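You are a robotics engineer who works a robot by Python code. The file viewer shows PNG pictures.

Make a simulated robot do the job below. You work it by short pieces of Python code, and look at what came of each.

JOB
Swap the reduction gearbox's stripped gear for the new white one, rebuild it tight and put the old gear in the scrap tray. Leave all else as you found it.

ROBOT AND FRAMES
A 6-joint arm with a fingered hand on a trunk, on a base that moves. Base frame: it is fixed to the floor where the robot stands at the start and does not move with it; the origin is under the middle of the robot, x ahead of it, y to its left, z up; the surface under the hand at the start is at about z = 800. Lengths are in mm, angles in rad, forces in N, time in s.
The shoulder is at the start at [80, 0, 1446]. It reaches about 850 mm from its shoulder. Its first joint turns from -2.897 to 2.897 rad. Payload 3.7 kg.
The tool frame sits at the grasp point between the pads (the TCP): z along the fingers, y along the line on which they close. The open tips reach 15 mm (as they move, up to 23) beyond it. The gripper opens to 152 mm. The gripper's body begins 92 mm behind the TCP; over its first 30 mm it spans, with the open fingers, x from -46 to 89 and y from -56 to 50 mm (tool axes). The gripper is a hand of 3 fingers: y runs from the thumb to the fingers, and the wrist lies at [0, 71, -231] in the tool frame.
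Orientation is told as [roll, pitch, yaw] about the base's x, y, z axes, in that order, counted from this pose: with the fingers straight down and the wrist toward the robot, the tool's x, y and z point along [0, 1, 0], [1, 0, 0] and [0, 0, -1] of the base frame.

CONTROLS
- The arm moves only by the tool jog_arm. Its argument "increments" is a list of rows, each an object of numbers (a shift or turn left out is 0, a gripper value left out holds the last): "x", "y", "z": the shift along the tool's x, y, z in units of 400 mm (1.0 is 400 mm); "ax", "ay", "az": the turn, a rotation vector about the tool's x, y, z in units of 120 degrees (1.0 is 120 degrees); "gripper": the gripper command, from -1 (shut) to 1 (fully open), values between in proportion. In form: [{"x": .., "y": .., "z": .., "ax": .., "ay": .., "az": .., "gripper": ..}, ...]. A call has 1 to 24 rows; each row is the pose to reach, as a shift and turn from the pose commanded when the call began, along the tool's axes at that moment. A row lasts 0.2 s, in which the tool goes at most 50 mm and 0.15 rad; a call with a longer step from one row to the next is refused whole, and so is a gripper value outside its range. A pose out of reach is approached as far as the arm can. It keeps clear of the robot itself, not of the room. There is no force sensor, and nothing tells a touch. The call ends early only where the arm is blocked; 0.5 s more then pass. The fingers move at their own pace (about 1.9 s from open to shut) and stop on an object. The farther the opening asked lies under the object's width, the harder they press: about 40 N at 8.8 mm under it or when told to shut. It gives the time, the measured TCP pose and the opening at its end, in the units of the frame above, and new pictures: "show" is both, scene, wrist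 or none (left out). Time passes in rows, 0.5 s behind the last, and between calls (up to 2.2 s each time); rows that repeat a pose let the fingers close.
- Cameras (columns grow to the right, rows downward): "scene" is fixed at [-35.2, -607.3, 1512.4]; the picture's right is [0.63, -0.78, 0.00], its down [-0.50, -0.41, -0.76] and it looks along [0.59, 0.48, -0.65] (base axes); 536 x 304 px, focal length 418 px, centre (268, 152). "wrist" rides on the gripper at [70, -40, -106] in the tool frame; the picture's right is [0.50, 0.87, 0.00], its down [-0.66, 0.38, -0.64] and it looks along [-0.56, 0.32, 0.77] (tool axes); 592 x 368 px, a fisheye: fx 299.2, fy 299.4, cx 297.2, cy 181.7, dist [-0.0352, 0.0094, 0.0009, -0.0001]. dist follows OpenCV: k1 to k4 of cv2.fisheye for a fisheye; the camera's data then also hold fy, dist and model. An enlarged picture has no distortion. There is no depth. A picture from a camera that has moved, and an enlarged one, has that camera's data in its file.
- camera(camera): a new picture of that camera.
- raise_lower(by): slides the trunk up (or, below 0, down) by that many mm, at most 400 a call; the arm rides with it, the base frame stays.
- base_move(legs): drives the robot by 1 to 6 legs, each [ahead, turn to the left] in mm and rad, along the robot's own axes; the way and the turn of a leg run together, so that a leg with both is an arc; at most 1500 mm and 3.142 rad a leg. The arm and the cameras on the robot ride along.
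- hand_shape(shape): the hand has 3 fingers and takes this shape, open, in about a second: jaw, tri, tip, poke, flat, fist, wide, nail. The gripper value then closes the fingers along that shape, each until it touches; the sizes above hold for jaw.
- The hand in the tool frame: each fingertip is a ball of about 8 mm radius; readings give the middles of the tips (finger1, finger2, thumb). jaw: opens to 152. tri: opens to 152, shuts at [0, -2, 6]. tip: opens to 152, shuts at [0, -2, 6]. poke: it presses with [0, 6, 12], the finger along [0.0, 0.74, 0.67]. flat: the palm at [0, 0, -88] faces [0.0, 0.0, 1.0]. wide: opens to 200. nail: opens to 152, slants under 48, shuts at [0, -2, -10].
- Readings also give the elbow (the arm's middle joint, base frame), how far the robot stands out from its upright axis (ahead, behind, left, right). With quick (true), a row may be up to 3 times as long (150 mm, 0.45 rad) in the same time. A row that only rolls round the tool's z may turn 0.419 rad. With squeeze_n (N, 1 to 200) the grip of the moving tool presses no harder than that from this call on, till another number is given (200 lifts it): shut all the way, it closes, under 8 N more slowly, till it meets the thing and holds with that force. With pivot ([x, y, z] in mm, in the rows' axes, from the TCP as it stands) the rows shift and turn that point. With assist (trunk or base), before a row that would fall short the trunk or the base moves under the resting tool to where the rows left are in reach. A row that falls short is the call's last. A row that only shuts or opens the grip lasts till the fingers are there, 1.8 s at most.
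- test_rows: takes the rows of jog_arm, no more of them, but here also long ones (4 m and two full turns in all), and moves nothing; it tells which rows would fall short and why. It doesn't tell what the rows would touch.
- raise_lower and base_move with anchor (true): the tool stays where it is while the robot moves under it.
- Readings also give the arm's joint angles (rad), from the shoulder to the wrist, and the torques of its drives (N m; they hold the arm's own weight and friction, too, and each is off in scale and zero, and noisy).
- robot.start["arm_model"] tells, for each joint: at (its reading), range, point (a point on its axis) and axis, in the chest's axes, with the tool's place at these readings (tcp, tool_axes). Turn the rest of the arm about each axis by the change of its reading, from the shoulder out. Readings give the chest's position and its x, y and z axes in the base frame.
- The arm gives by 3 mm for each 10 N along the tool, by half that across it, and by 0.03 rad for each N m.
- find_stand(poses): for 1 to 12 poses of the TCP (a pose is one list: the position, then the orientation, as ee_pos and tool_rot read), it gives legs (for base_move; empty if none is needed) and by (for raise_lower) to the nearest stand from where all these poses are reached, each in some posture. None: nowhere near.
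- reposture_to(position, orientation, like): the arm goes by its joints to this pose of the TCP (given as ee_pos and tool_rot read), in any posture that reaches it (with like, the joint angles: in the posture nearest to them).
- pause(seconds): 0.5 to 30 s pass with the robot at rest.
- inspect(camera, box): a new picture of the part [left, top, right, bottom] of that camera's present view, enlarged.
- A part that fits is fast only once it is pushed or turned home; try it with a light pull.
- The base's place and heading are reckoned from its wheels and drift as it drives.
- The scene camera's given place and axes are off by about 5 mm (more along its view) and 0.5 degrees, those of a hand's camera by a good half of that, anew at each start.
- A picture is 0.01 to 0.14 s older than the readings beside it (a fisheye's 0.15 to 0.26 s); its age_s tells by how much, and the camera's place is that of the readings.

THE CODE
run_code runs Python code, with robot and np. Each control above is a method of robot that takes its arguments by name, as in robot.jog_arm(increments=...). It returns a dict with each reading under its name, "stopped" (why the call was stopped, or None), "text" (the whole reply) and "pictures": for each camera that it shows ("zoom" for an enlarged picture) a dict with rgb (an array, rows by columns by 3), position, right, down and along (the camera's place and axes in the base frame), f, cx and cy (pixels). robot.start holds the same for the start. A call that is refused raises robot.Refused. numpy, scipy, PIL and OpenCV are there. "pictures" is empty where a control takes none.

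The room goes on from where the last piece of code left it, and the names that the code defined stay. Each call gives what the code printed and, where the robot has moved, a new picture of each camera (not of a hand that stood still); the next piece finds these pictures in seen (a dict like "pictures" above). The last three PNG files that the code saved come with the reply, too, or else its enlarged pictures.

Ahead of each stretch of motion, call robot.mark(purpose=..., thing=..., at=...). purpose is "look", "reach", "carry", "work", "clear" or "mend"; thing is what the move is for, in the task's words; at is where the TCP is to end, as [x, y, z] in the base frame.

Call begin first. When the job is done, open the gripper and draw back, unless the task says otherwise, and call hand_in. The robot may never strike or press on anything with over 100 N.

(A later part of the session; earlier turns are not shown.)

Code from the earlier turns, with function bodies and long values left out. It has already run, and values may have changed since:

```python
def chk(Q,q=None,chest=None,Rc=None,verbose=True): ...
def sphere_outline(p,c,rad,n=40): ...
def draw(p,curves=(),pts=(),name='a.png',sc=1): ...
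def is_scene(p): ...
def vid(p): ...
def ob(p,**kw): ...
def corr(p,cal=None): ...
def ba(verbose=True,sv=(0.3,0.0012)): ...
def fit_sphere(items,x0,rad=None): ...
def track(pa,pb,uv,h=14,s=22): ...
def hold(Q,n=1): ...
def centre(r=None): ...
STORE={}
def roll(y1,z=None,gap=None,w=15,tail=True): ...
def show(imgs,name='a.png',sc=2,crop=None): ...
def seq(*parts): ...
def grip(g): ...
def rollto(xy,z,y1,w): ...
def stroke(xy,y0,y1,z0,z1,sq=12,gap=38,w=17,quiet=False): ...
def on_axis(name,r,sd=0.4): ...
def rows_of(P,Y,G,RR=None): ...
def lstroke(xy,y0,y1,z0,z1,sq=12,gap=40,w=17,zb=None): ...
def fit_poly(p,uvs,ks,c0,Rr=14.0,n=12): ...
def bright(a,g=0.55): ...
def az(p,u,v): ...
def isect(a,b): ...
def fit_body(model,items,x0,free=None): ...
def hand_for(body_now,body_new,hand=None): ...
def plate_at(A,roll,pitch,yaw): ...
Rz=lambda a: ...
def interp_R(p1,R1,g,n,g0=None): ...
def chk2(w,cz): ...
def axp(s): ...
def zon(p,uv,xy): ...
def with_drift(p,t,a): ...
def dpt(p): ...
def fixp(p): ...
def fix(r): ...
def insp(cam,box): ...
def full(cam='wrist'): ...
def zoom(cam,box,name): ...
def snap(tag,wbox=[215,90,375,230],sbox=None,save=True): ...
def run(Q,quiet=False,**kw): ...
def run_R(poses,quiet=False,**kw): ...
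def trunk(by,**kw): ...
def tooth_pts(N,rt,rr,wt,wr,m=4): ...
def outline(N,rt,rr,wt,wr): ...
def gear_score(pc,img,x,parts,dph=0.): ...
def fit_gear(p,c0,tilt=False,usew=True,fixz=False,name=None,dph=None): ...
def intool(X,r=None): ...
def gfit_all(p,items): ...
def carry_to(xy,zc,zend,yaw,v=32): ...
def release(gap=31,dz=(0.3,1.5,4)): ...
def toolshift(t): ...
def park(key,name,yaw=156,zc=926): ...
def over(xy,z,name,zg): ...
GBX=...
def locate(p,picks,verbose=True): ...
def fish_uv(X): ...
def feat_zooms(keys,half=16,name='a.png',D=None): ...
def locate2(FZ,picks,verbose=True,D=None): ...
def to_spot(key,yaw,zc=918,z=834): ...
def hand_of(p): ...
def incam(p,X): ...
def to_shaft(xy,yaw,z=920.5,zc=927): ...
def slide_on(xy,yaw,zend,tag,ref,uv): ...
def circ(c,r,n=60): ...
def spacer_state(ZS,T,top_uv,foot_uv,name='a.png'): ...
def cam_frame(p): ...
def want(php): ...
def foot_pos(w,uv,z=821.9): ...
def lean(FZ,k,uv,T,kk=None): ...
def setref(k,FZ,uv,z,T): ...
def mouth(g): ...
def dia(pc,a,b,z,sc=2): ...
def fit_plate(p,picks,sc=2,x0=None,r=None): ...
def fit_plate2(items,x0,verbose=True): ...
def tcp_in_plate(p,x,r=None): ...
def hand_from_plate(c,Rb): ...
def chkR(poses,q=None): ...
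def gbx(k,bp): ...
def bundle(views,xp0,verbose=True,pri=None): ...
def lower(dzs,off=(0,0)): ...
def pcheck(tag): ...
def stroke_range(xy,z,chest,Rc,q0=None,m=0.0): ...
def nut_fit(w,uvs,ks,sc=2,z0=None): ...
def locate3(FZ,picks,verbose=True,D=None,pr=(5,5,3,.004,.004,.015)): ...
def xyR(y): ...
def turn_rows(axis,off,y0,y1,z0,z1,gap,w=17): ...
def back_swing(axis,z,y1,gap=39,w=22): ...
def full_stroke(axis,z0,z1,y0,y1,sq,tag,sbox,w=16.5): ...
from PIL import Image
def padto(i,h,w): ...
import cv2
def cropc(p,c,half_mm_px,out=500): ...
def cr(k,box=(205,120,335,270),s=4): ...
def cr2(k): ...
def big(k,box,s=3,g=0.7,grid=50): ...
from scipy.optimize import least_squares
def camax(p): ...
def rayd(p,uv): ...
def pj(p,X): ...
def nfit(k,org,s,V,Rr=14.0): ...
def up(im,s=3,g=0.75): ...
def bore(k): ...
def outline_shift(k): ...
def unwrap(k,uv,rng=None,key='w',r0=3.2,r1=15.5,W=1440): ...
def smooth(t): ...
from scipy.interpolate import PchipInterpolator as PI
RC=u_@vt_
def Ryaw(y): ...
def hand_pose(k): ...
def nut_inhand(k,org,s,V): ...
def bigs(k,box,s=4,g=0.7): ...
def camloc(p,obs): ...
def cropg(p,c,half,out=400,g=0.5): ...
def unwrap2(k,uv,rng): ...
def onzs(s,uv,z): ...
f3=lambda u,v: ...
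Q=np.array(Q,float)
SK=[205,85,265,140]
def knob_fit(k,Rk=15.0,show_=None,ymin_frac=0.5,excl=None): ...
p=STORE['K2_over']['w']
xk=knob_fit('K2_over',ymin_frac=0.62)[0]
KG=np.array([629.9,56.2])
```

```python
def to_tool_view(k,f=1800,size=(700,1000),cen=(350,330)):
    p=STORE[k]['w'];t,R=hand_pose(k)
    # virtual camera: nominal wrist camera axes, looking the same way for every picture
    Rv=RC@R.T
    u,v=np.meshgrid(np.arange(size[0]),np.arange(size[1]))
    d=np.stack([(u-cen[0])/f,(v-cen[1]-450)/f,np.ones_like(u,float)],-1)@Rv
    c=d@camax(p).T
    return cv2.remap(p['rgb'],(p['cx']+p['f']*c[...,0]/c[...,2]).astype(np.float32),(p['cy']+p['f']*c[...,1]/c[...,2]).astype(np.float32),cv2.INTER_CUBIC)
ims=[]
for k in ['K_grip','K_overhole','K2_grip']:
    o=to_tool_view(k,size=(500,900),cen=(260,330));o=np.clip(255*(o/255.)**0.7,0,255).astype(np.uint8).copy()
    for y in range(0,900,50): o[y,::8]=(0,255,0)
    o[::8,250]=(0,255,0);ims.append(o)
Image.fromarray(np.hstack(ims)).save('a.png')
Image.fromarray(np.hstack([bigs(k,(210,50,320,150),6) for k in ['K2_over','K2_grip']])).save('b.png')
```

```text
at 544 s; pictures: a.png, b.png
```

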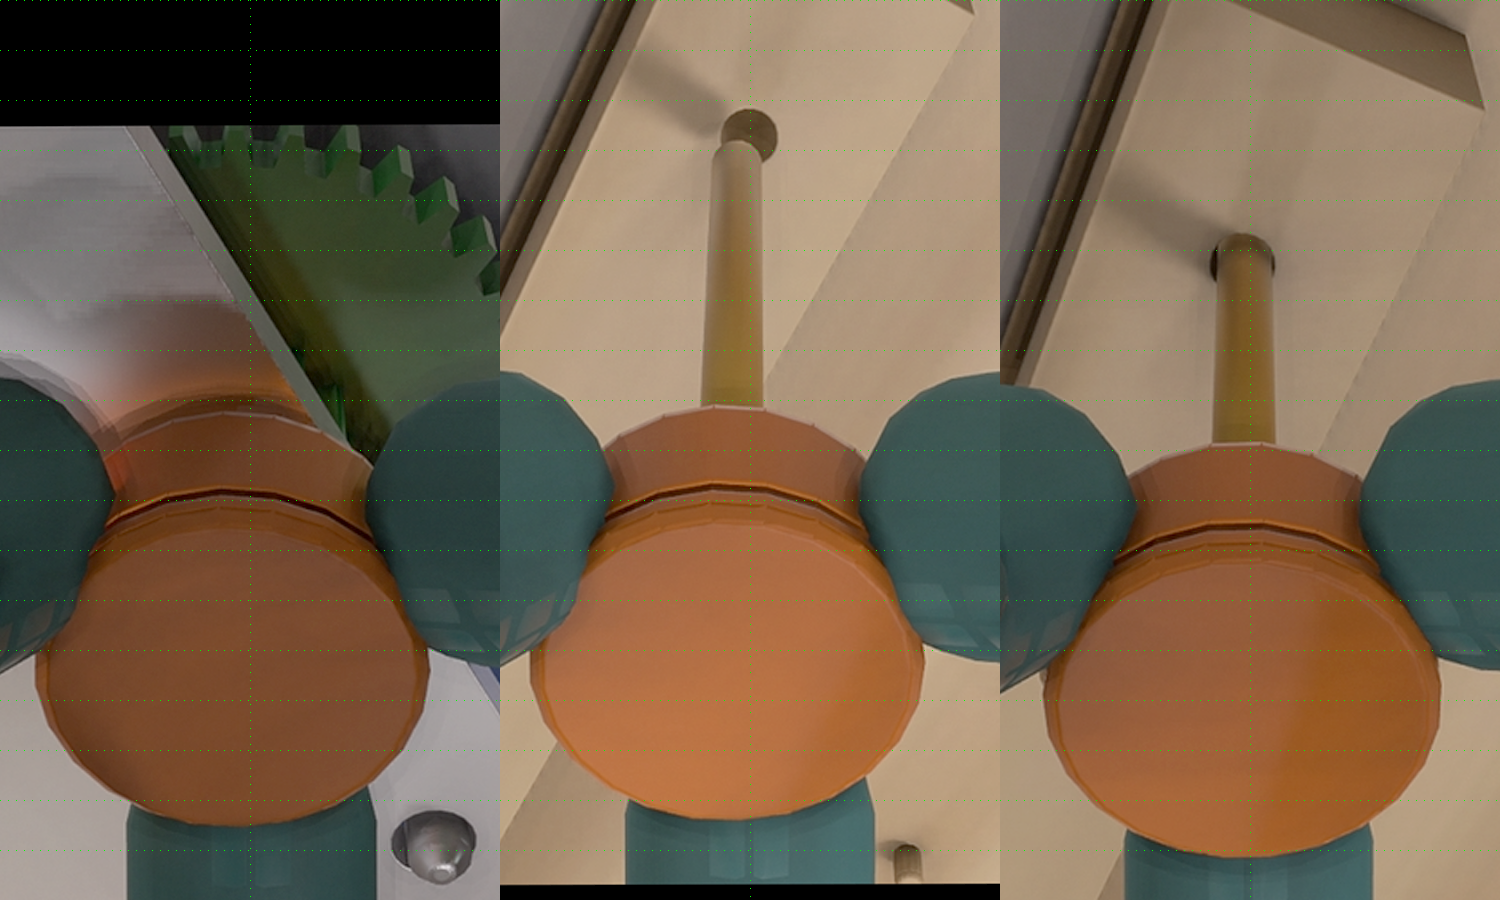

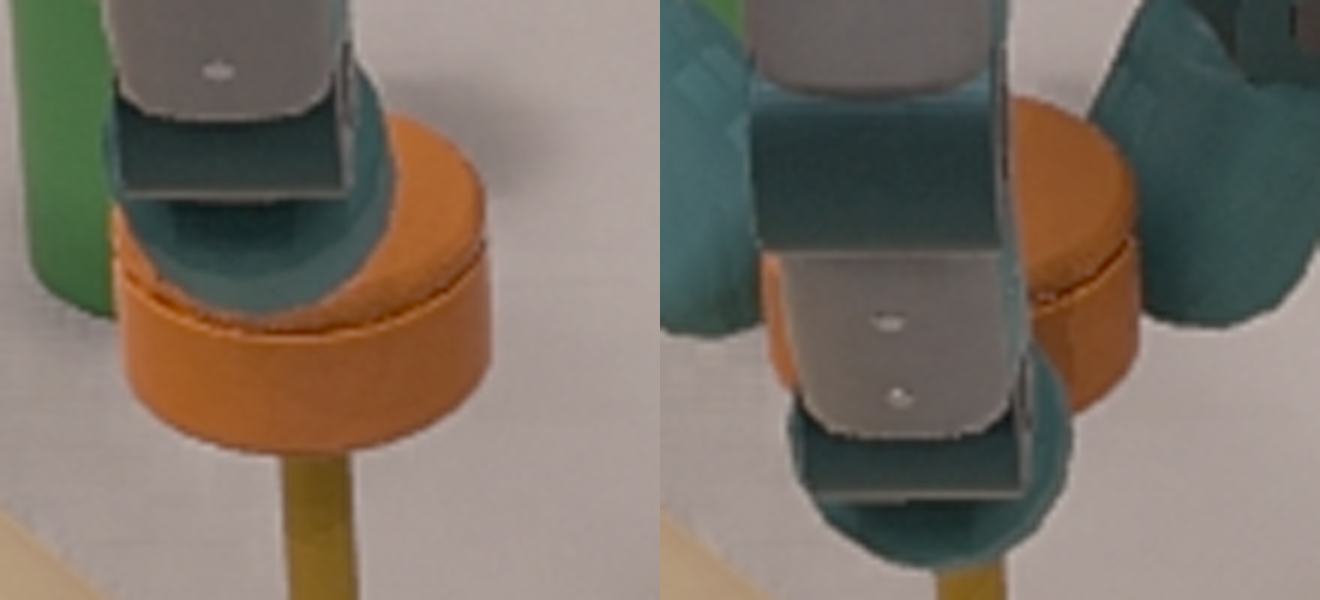

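```python
HX=np.array([423.0,-202.7])
robot.mark(purpose="carry",thing="output shaft with its orange knob (to its hole in the gearbox)",at=[*HX,994])
Q=[[*KG,906,160,0],[*KG,916,160,0],[*KG,932,160,0],[*KG,955,160,0]]
ts=np.array([0,1,2,5,8,10,11]);px=[KG[0],626,612,530,450,426,HX[0]];py=[KG[1],51,34,-69,-169,-199,HX[1]];pz=[955,978,996,1010,1010,1004,998];pw=[160,157,151,131,114,108,107]
for i in range(1,12): Q.append([PI(ts,px)(i),PI(ts,py)(i),PI(ts,pz)(i),PI(ts,pw)(i),0])
Q+=[[*HX,994,107,0]]*3
Q=np.array(Q,float);print(np.linalg.norm(np.diff(Q[:,:3],axis=0),axis=1).max(),np.abs(np.diff(Q[:,3])).max());okk=chk(Q,verbose=False)[0];print(okk)
if okk and np.linalg.norm(np.diff(Q[:,:3],axis=0),axis=1).max()<50:
    run(Q)
    SH=[225,130,305,215]
    snap('K2_h',wbox=[215,30,375,190],sbox=SH)
```

```text
47.85029715559131 6.876963920442222
True
t 547.8 pos [421.3, -200.4, 995.9] rot [  0.     0.11 106.96] gap 26.3 stopped None | err [-1.7  2.3  1.9]
  tips [[16.1, 8.7, 5.4], [-17.3, 10.4, 5.2], [-0.6, -18.6, 5.0]] q [-0.737, 0.419, 0.0, 1.981, -0.637, -1.927, -2.464] tq [-2.77, 12.49, -1.31, 4.92, -0.2, 0.35, 0.31] chest [-9.4, 14.4, 1355.0]
at 548 s; pictures: scene, wrist, a.png, b.png
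```

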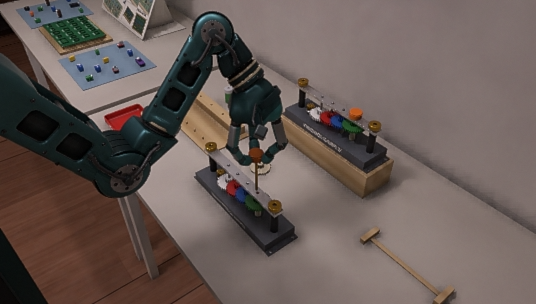

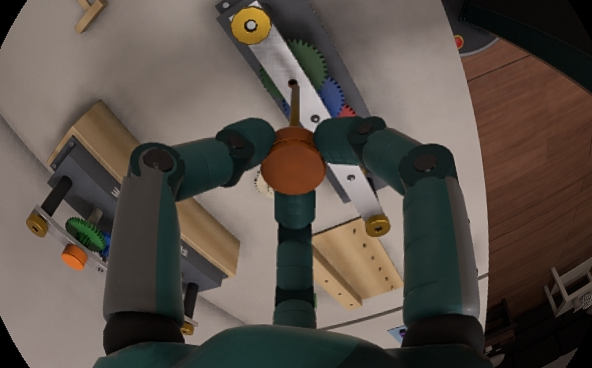

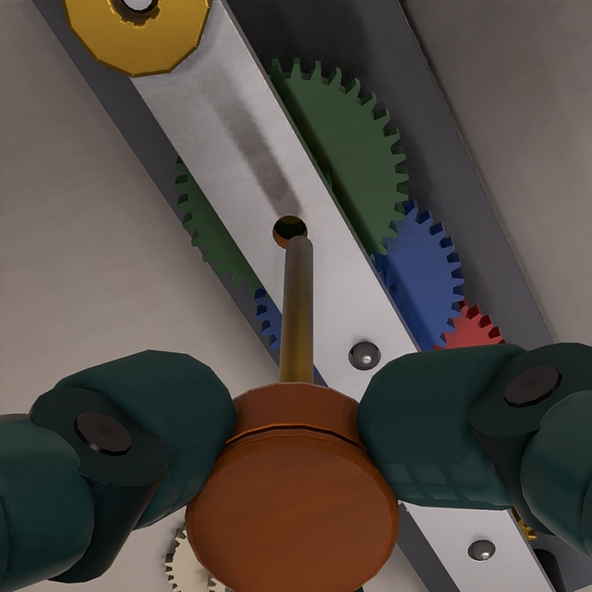

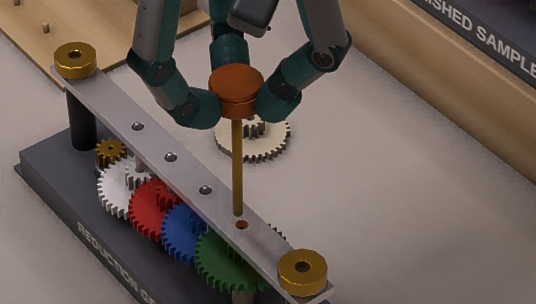

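```python
snap('K2_h1',wbox=[268,62,322,116],sbox=[234,152,280,202],save=False)
for kk in 'ws': print(STORE['K2_h1'][kk]['f'],STORE['K2_h1'][kk]['rgb'].shape)
Image.fromarray(up(STORE['K2_h1']['w']['rgb'],2,0.65)).save('a.png')
Image.fromarray(bigs('K2_h1',(170,0,370,304),4,0.7)).save('b.png')
```

```text
2208.4 (592, 592, 3)
2539.1 (304, 536, 3)
at 548 s; pictures: a.png, b.png
```

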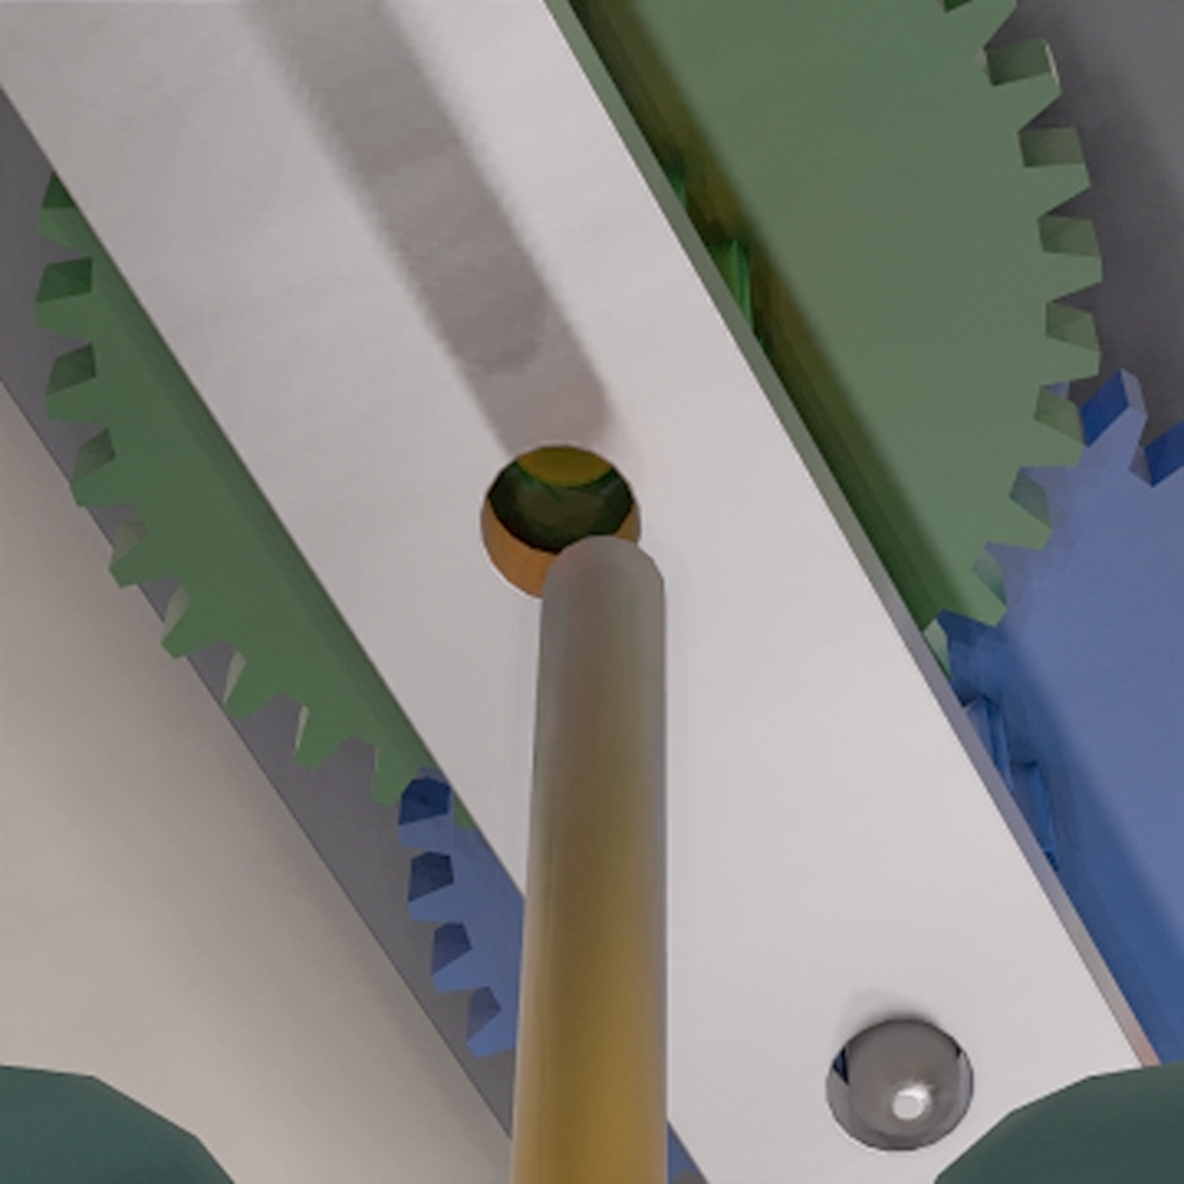

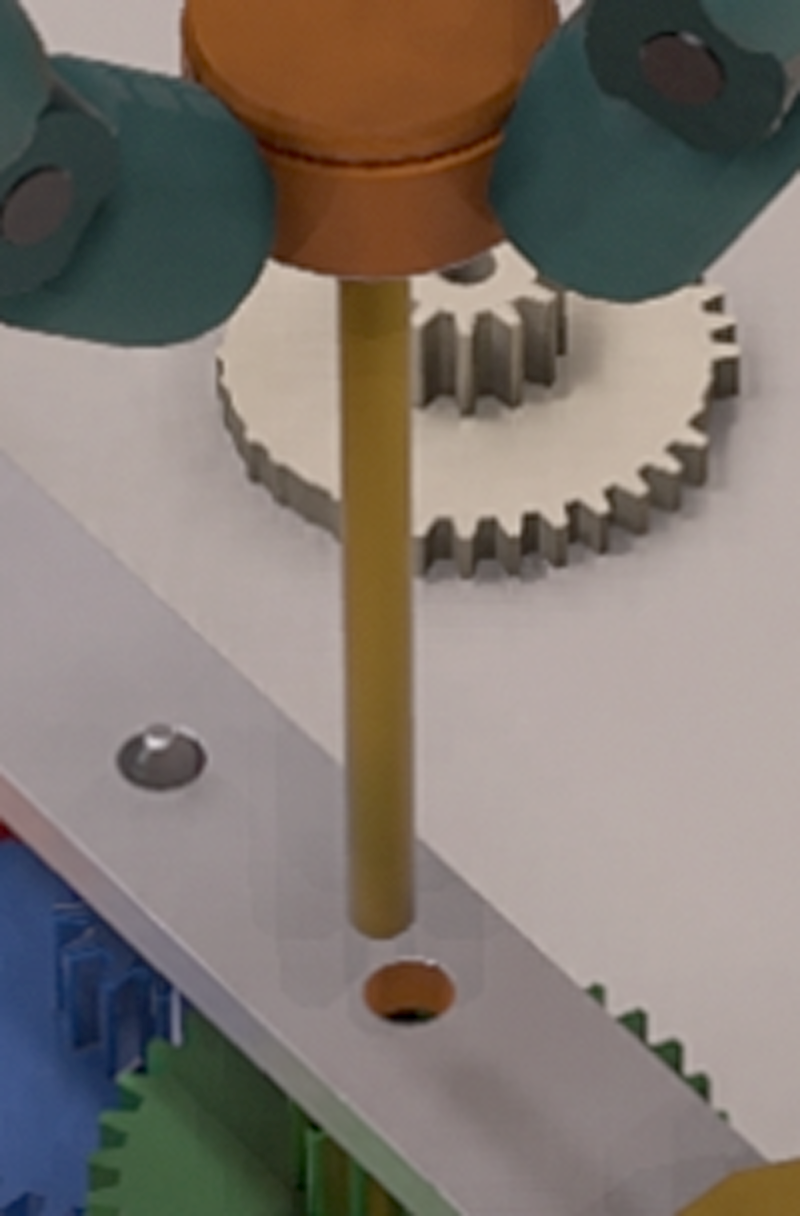

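```python
w=STORE['K2_h1']['w'];s=STORE['K2_h1']['s']
f2=lambda u,v:np.array([(u+0.5)/2-0.5,(v+0.5)/2-0.5]);f4=lambda u,v:np.array([(u+0.5)/4-0.5+170,(v+0.5)/4-0.5])
def rel(p,uv,z):  # vector camera -> point at height z
    d=rayd(p,uv);return d*(z-p['position'][2])/d[2]
Hw=rel(w,f2(561,523),886.7);Hs=rel(s,f4(409,992),886.7)
T3w=rel(w,f2(909,1103),890.2);P3w=rel(w,f2(900,1084),886.7)
print('hole h4 - pin t3 tip',np.round(Hw-T3w,2),'nominal',np.round(np.array([424.6,-204.9])-GBX['t3'][:2],2),'hole3-pin3',np.round(P3w-T3w,2),'h4-h3',np.round(Hw-P3w,2))
def tri(uw,us,x0,pw=w,ps=s):
    r=least_squares(lambda x:np.concatenate([(pj(pw,Hw+x)-uw)/pw['f']*220,(pj(ps,Hs+x)-us)/ps['f']*880]),x0);return np.round(r.x,2),np.round(r.fun,2)
print('tip-hole',tri(f2(604,592),f4(381,916),[0,0,8]))
w0=STORE['K2_h']['w'];s0=STORE['K2_h']['s']
Image.fromarray(big('K2_h',(170,370,420,592),4,0.7)).save('a.png');Image.fromarray(bigs('K2_h',(190,50,290,130),8,0.7)).save('b.png')
ims=[]
for k in ['K_up2','K_overhole','K2_grip','K2_h']:
    o=to_tool_view(k,size=(400,900),cen=(210,330));o=np.clip(255*(o/255.)**0.7,0,255).astype(np.uint8).copy()
    for y in range(0,900,50): o[y,::8]=(0,255,0)
    o[::8,200]=(0,255,0);ims.append(o)
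Image.fromarray(np.hstack(ims)).save('c.png')
```

```text
hole h4 - pin t3 tip [ -7.13 -34.62  -3.5 ] nominal [ -7.95 -35.15] hole3-pin3 [ 0.7   0.34 -3.5 ] h4-h3 [ -7.83 -34.96   0.  ]
tip-hole (array([-1.99,  1.13, 10.06]), array([0.06, 0.01, 0.06, 0.  ]))
at 548 s; pictures: a.png, b.png, c.png
```

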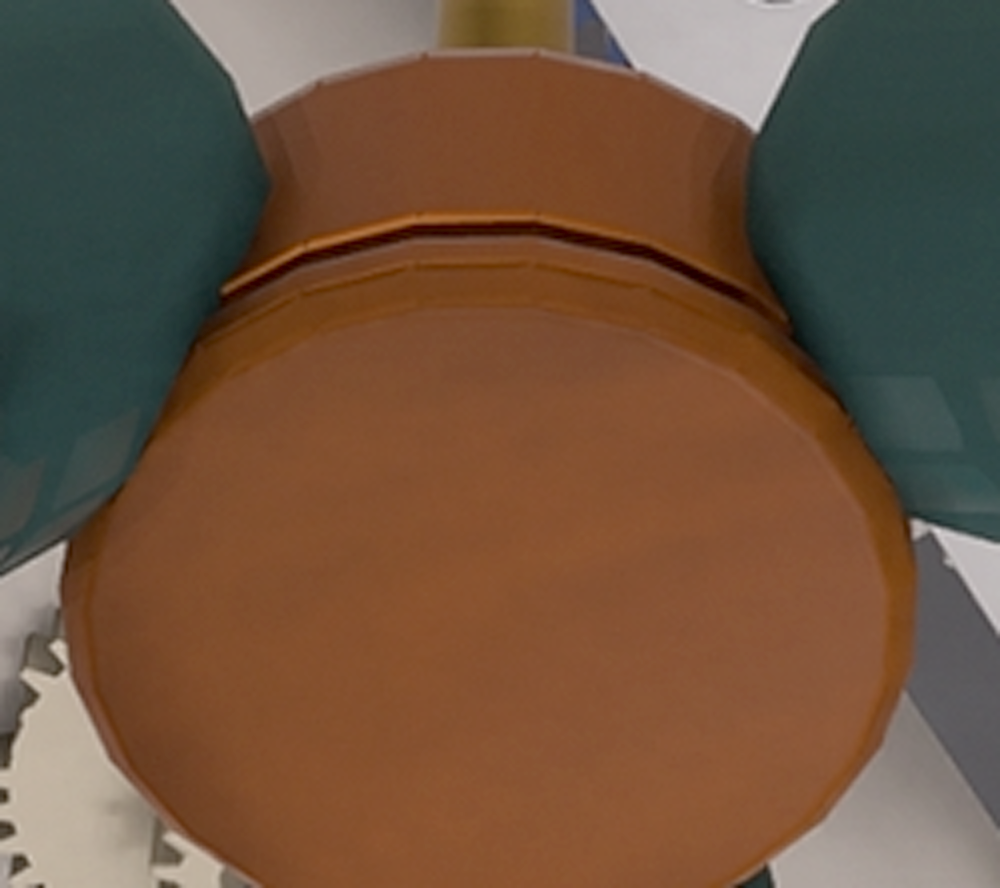

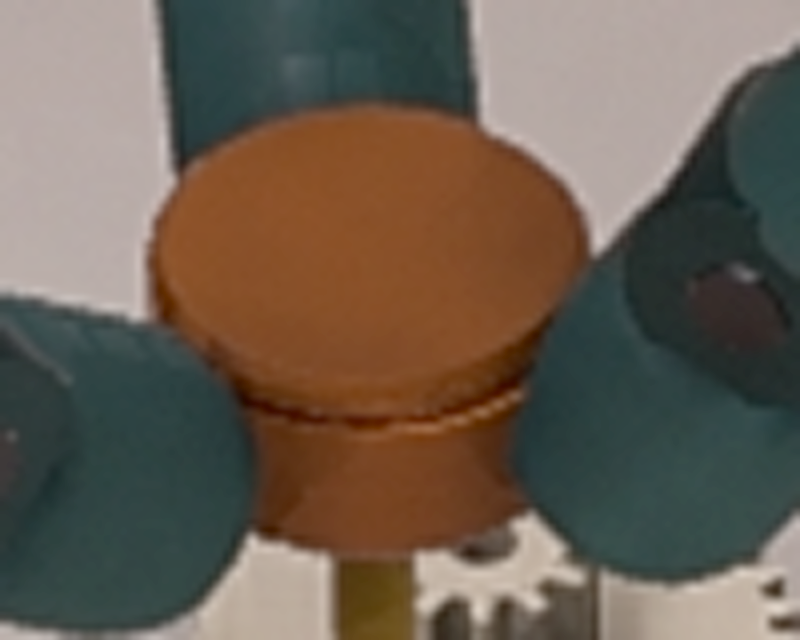

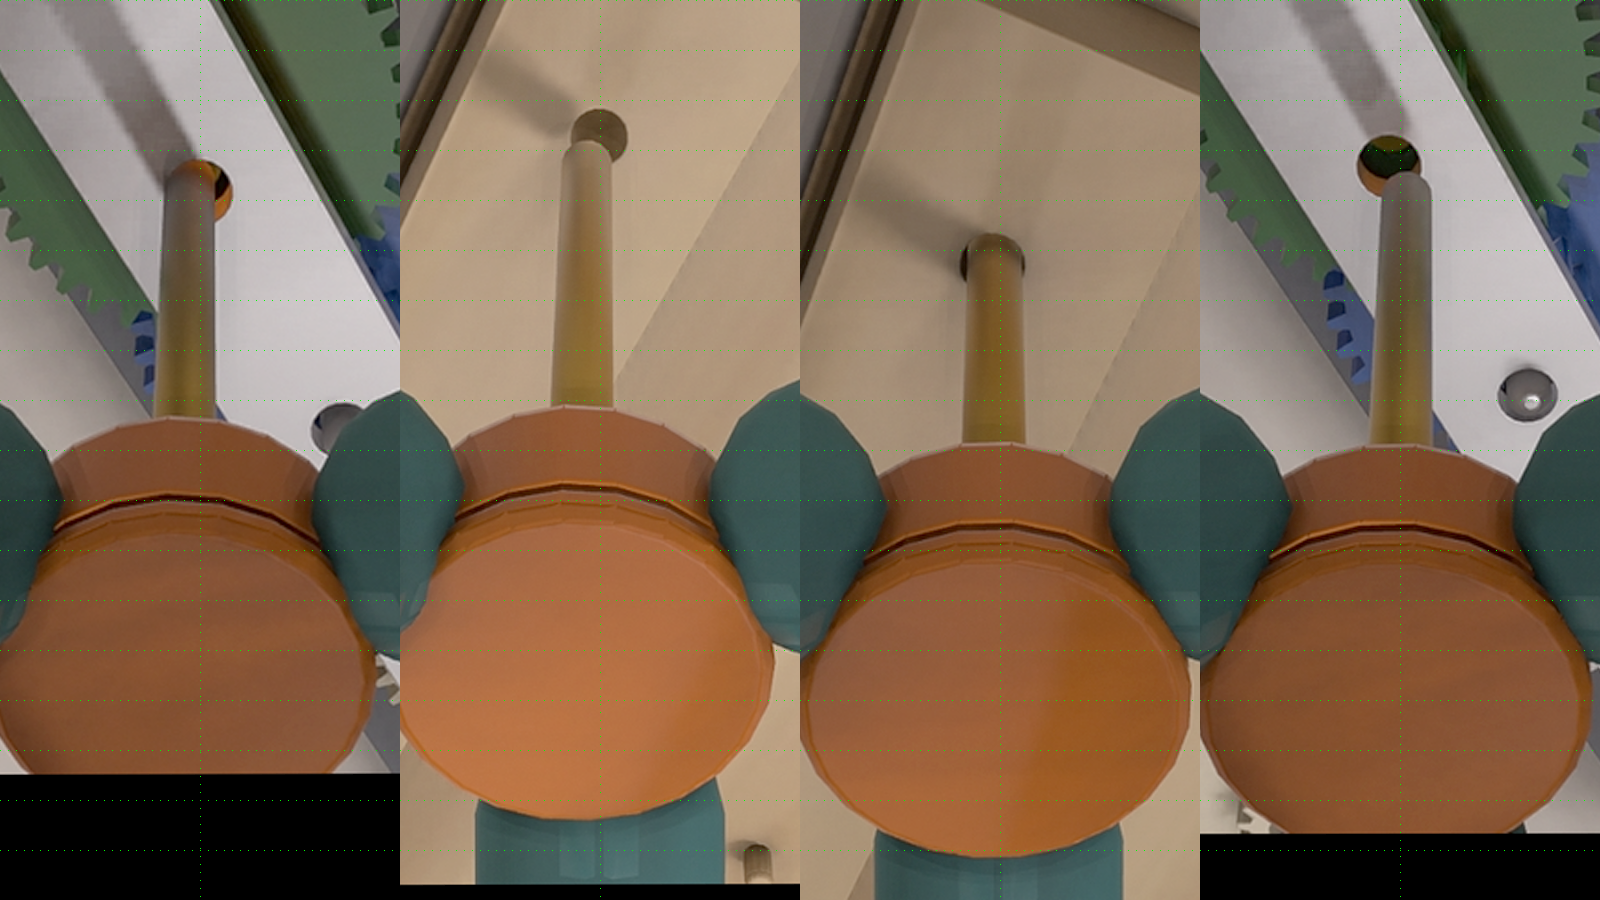

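```python
acc=[robot.inspect(camera='scene',box=[244,172,270,200])['pictures']['zoom'] for i in range(3)]
im=np.mean([a['rgb'].astype(float) for a in acc],0);print(acc[0]['f'],im.shape)
a=acc[0];c=pj(a,Hs+np.array([-2,1.1,8]));print(c)
x0,y0=int(c[0]-45),int(c[1]-45)
o=cv2.resize(im[y0:y0+90,x0:x0+90],None,fx=9,fy=9,interpolation=cv2.INTER_CUBIC);o=np.clip((o-40)*1.9,0,255).astype(np.uint8)
o2=cv2.resize(w['rgb'][205:320,225:340].astype(float),(810,810),interpolation=cv2.INTER_CUBIC);o2=np.clip(255*(np.clip(o2,0,255)/200)**0.5,0,255).astype(np.uint8)
Image.fromarray(np.hstack([o,o2])).save('a.png')
# knob top centre
f4w=lambda u,v:np.array([(u+0.5)/4-0.5+170,(v+0.5)/4-0.5+370]);f8=lambda u,v:np.array([(u+0.5)/8-0.5+190,(v+0.5)/8-0.5+50])
xk=knob_fit('K2_grip',ymin_frac=0.62)[0]
Dk=np.array([rayd(w0,f4w(*uv)) for uv in [(93,600),(130,462),(250,350),(420,305),(535,305),(700,355),(835,465),(888,600),(850,750),(740,870),(260,868),(135,760)]])
def resk(x):
    X=Dk*(-107/Dk[:,2:3]);return np.linalg.norm(X[:,:2]-x[:2],axis=1)-x[2]
rk=least_squares(resk,[55,60,14]);print(rk.x,np.round(rk.fun,2))
uw=pj(w0,np.array([rk.x[0],rk.x[1],-107]))
Hw0=Hw+np.array(w['position'])-np.array(w0['position'])*0-np.array(w['position'])
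print('knob top - hole',tri(uw,f8(370,243),[0,0,108],w0,s0))
print('cam rel hole',np.round(-Hw,1))
```

```text
4534.1 (304, 536, 3)
[262.95 198.91]
[58.14 59.99 13.94] [-0.15  0.21  0.33 -0.04 -0.11 -0.2  -0.08  0.04 -0.03  0.3  -0.23 -0.04]
knob top - hole (array([ -2.83,  -0.94, 112.39]), array([0.11, 0.04, 0.18, 0.04]))
cam rel hole [-59.4 -59.4 216.5]
at 548 s; pictures: a.png
```

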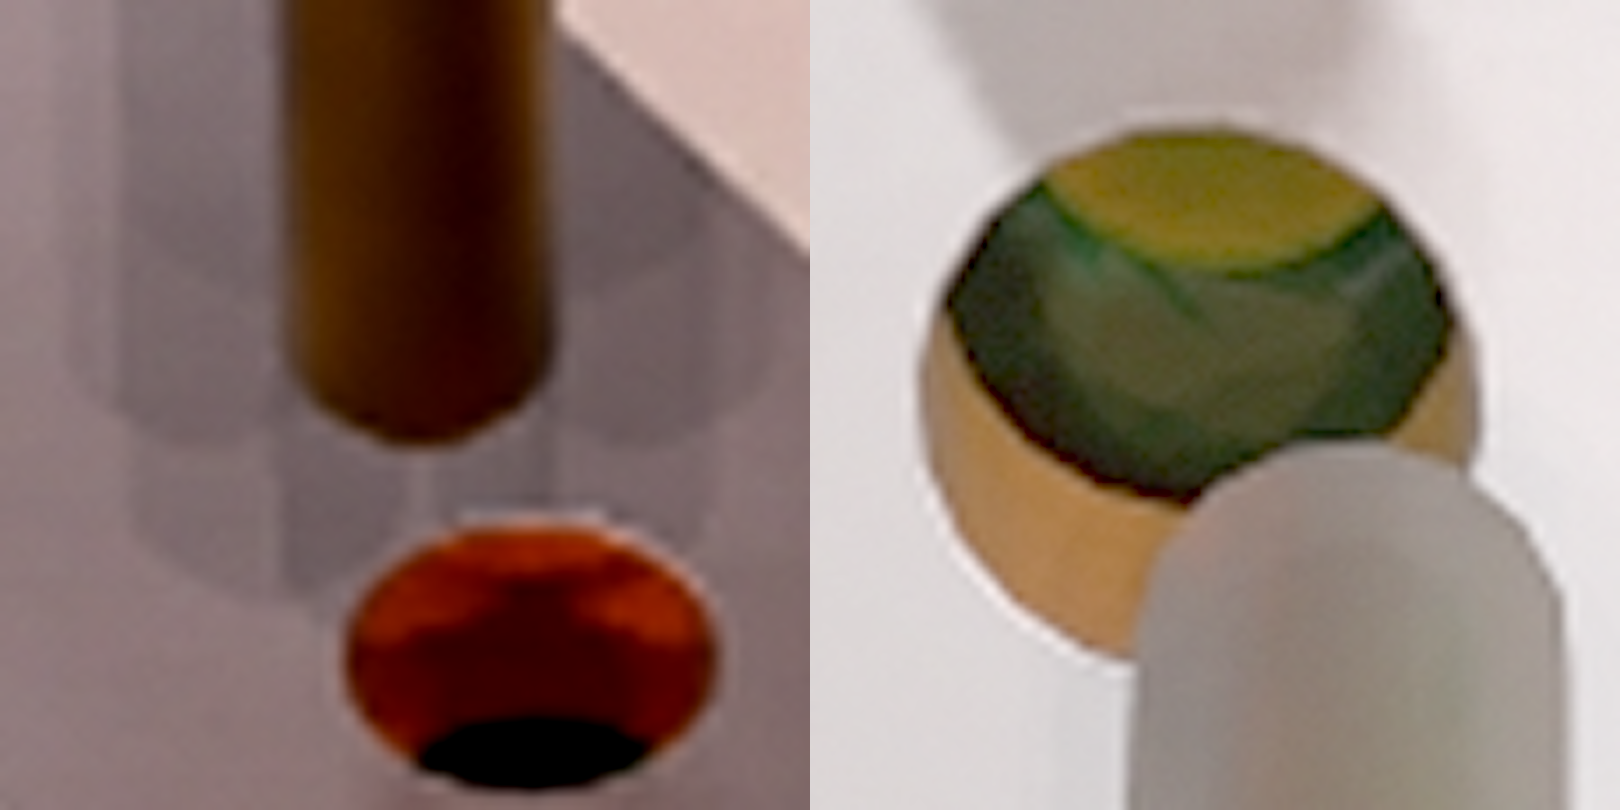

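```python
HX=np.array([424.4,-204.2])
run(np.array([[*HX,992,107,0],[*HX,989,107,0],[*HX,987,107,0],[*HX,987,107,0],[*HX,987,107,0]]))
snap('K2_h2',wbox=[268,62,322,116],sbox=[244,172,270,200],save=False)
Image.fromarray(np.hstack([big('K2_h2',(200,200,400,400),4,0.6),bigs('K2_h2',(168,104,368,304),4,0.7)])).save('a.png')
```

```text
t 549.3 pos [422.1, -203.1, 989.8] rot [  0.     0.11 106.96] gap 26.3 stopped None | err [-2.3  1.1  2.8]
  tips [[16.1, 8.7, 5.4], [-17.3, 10.4, 5.2], [-0.6, -18.6, 5.0]] q [-0.731, 0.408, 0.0, 1.965, -0.63, -1.904, -2.452] tq [-2.7, 12.51, -1.2, 4.8, -0.24, 0.31, 0.29] chest [-9.4, 14.3, 1355.0]
at 549 s; pictures: scene, wrist, a.png
```

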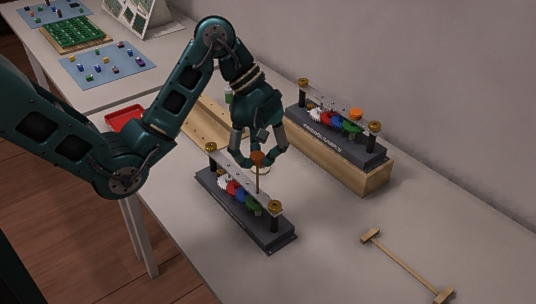

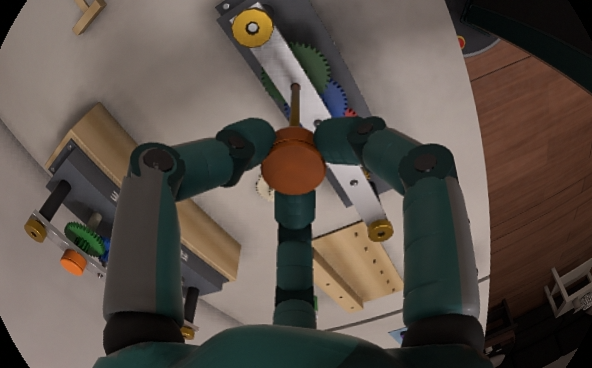

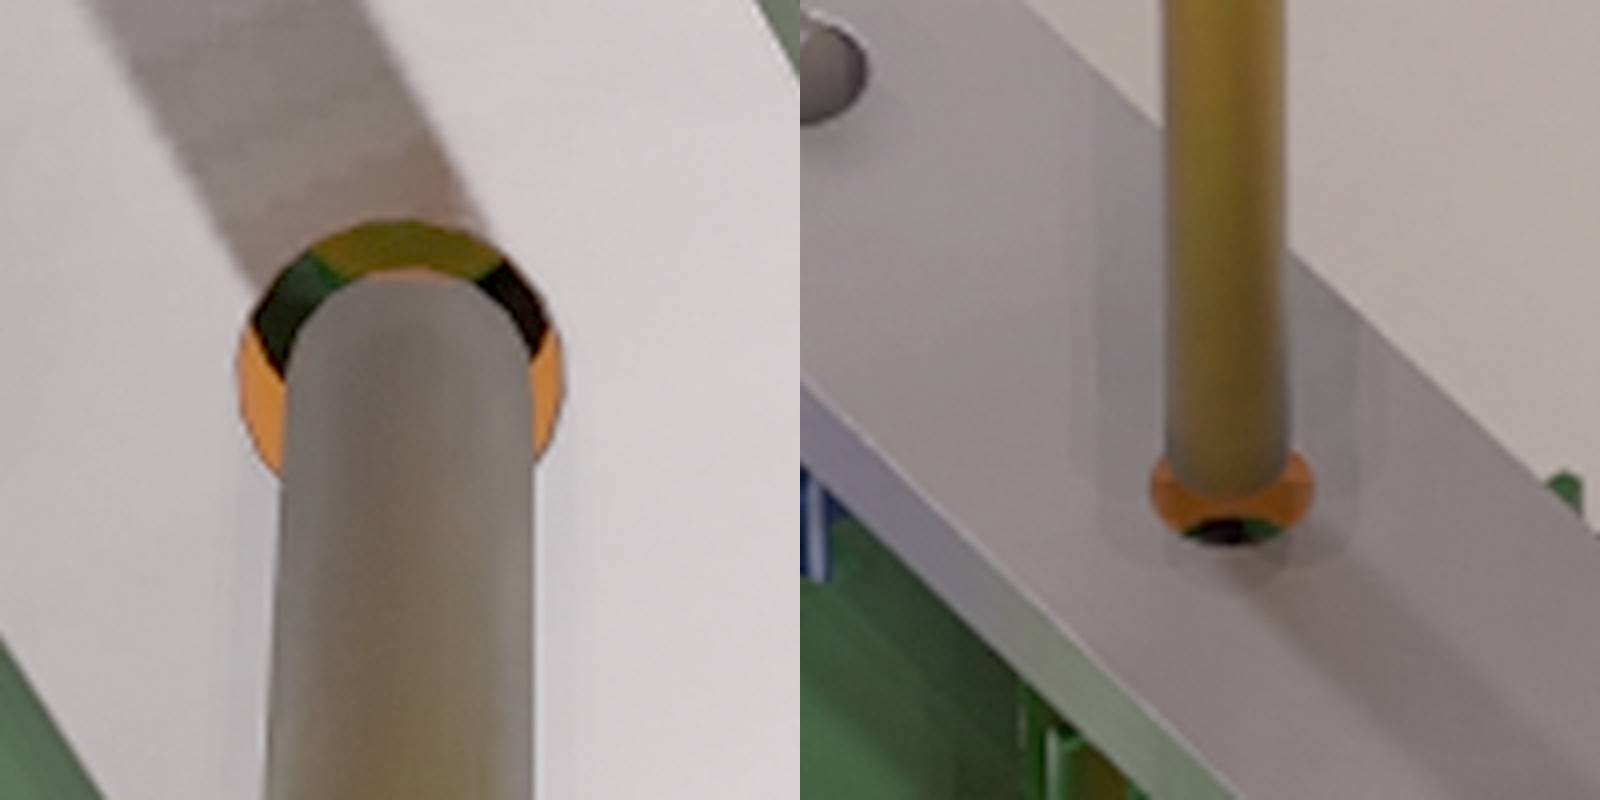

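```python
HX=np.array([424.6,-204.0])
def down(zs,tag,xy=None,sbox=[240,160,276,215]):
    xy=HX if xy is None else xy
    run(np.array([[*xy,z,107,0] for z in list(zs)+[zs[-1]]]))
    snap(tag,wbox=[225,40,365,200],sbox=sbox,save=False)
    o=to_tool_view(tag,size=(560,900),cen=(290,330));o=np.clip(255*(o/255.)**0.7,0,255).astype(np.uint8).copy()
    for y in range(0,900,50): o[y,::8]=(0,255,0)
    Image.fromarray(np.hstack([o,padto(bigs(tag,(140,4,400,304),3),900,780)])).save('a.png')
robot.mark(purpose="work",thing="output shaft (slide it down through plate, green gear and spacer)",at=[*HX,906])
down([985,982,979,976,973,970],'K2_d1')
```

```text
t 551.2 pos [422.5, -202.5, 972.8] rot [  0.     0.11 106.96] gap 26.3 stopped None | err [-2.1  1.5  2.8]
  tips [[16.1, 8.7, 5.4], [-17.3, 10.4, 5.2], [-0.6, -18.6, 5.0]] q [-0.733, 0.38, 0.0, 1.936, -0.62, -1.857, -2.416] tq [-2.78, 11.83, -1.11, 5.24, -0.22, 0.35, 0.23] chest [-9.5, 14.3, 1355.0]
at 551 s; pictures: scene, wrist, a.png
```

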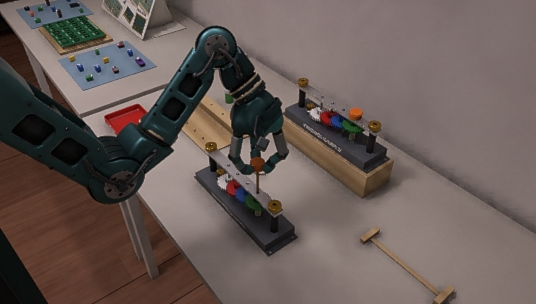

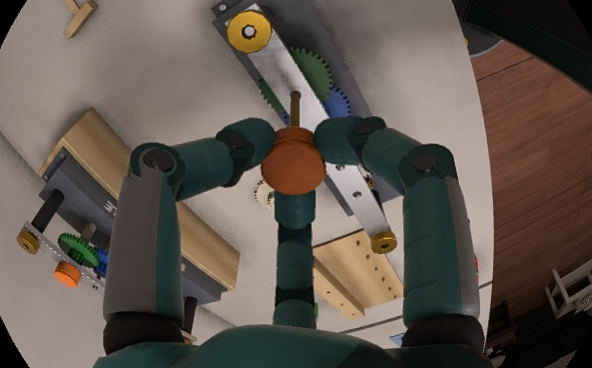

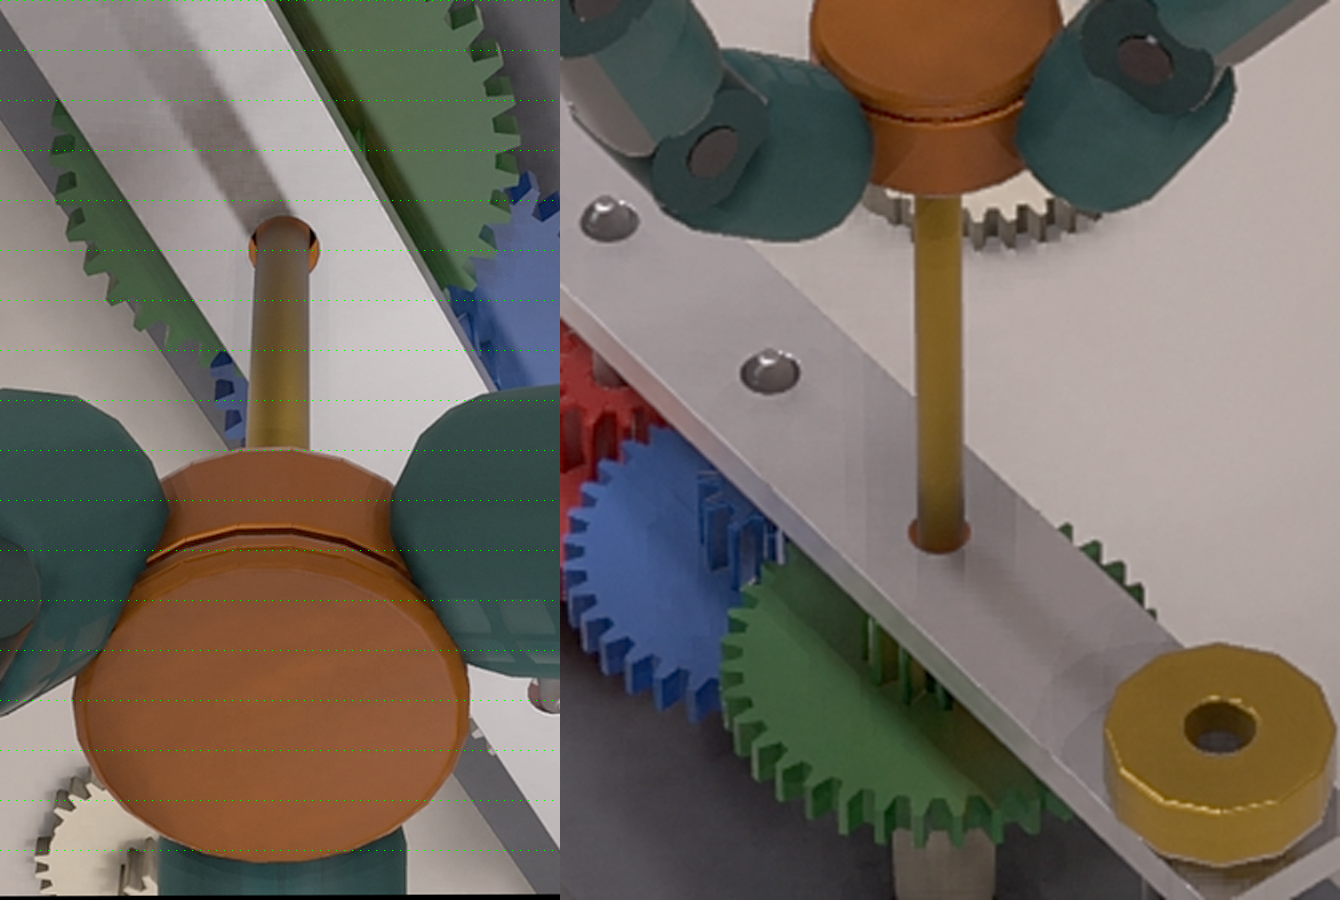

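```python
down([966,962,958.5,956,954,952.3],'K2_d2',sbox=[240,166,280,224])
```

```text
t 553.1 pos [423.2, -203.7, 955.0] rot [  0.     0.11 106.96] gap 27.0 stopped None | err [-1.4  0.3  2.7]
  tips [[16.1, 8.7, 5.4], [-17.3, 10.4, 5.2], [-0.6, -18.6, 5.0]] q [-0.731, 0.353, 0.0, 1.904, -0.609, -1.81, -2.381] tq [-2.25, 11.33, -1.42, 5.58, -0.34, 0.32, 0.27] chest [-9.4, 14.4, 1355.0]
at 553 s; pictures: scene, wrist, a.png
```

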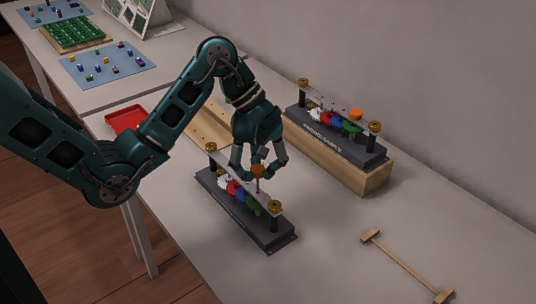

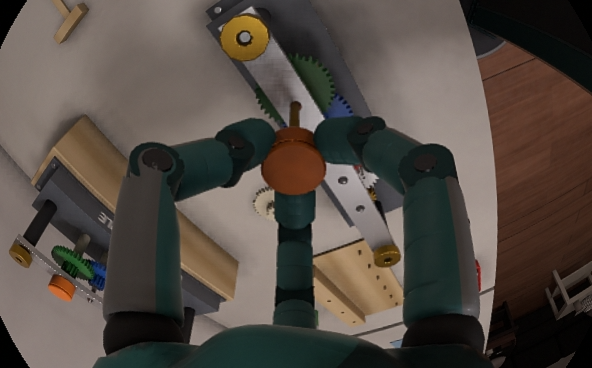

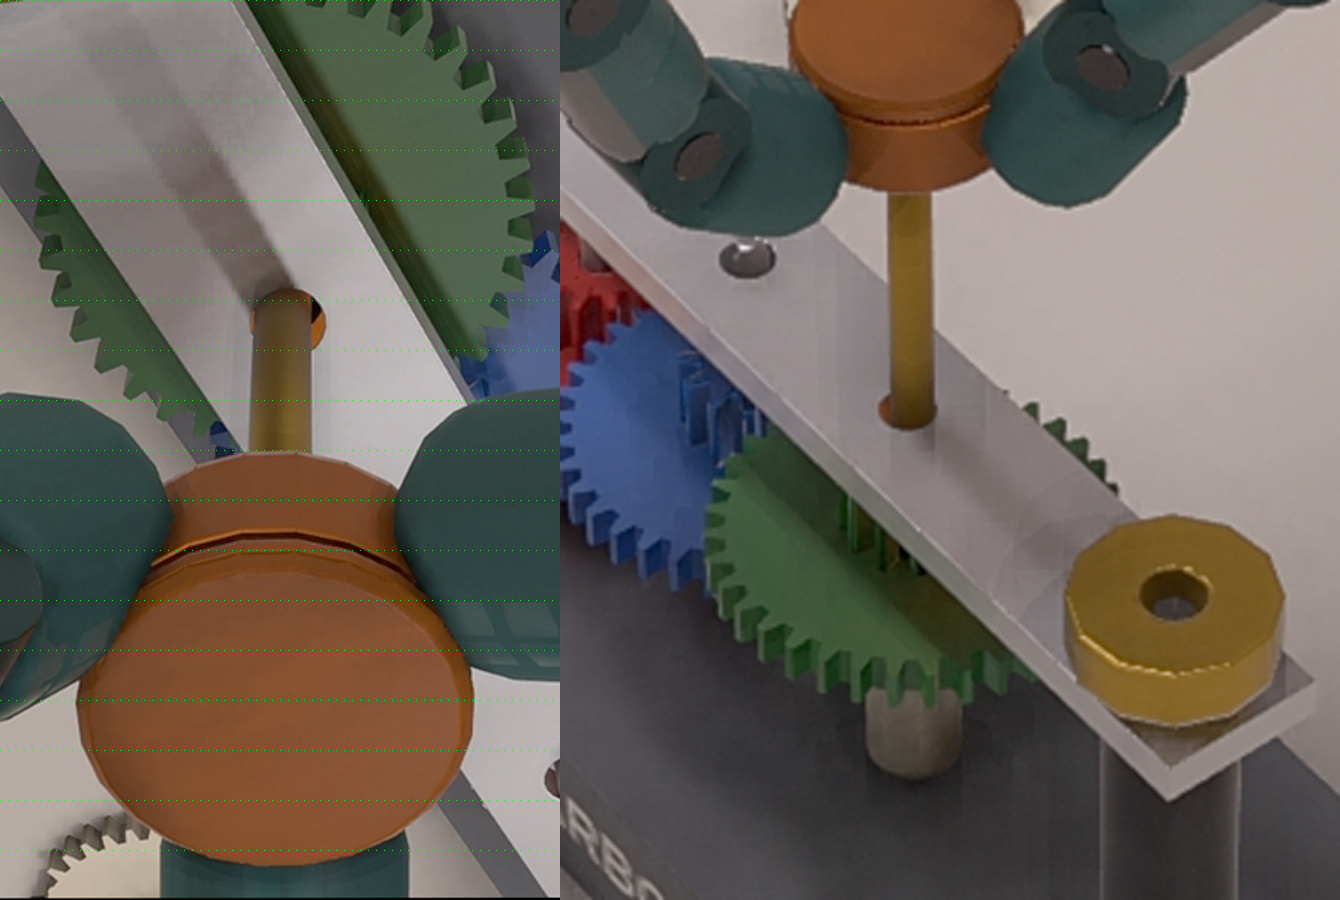

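```python
HX=np.array([424.1,-203.6])
down([947,939,931,924,920,917.5,915.8,914.5],'K2_d3',sbox=[240,172,280,226])
```

```text
t 555.4 pos [423.0, -202.6, 917.0] rot [  0.     0.11 106.96] gap 27.1 stopped None | err [-1.1  1.   2.5]
  tips [[16.1, 8.7, 5.4], [-17.3, 10.4, 5.2], [-0.6, -18.6, 5.0]] q [-0.733, 0.298, 0.0, 1.827, -0.597, -1.702, -2.304] tq [-2.59, 11.74, -1.28, 5.87, -0.35, 0.33, 0.25] chest [-9.4, 14.3, 1355.0]
at 555 s; pictures: scene, wrist, a.png
```

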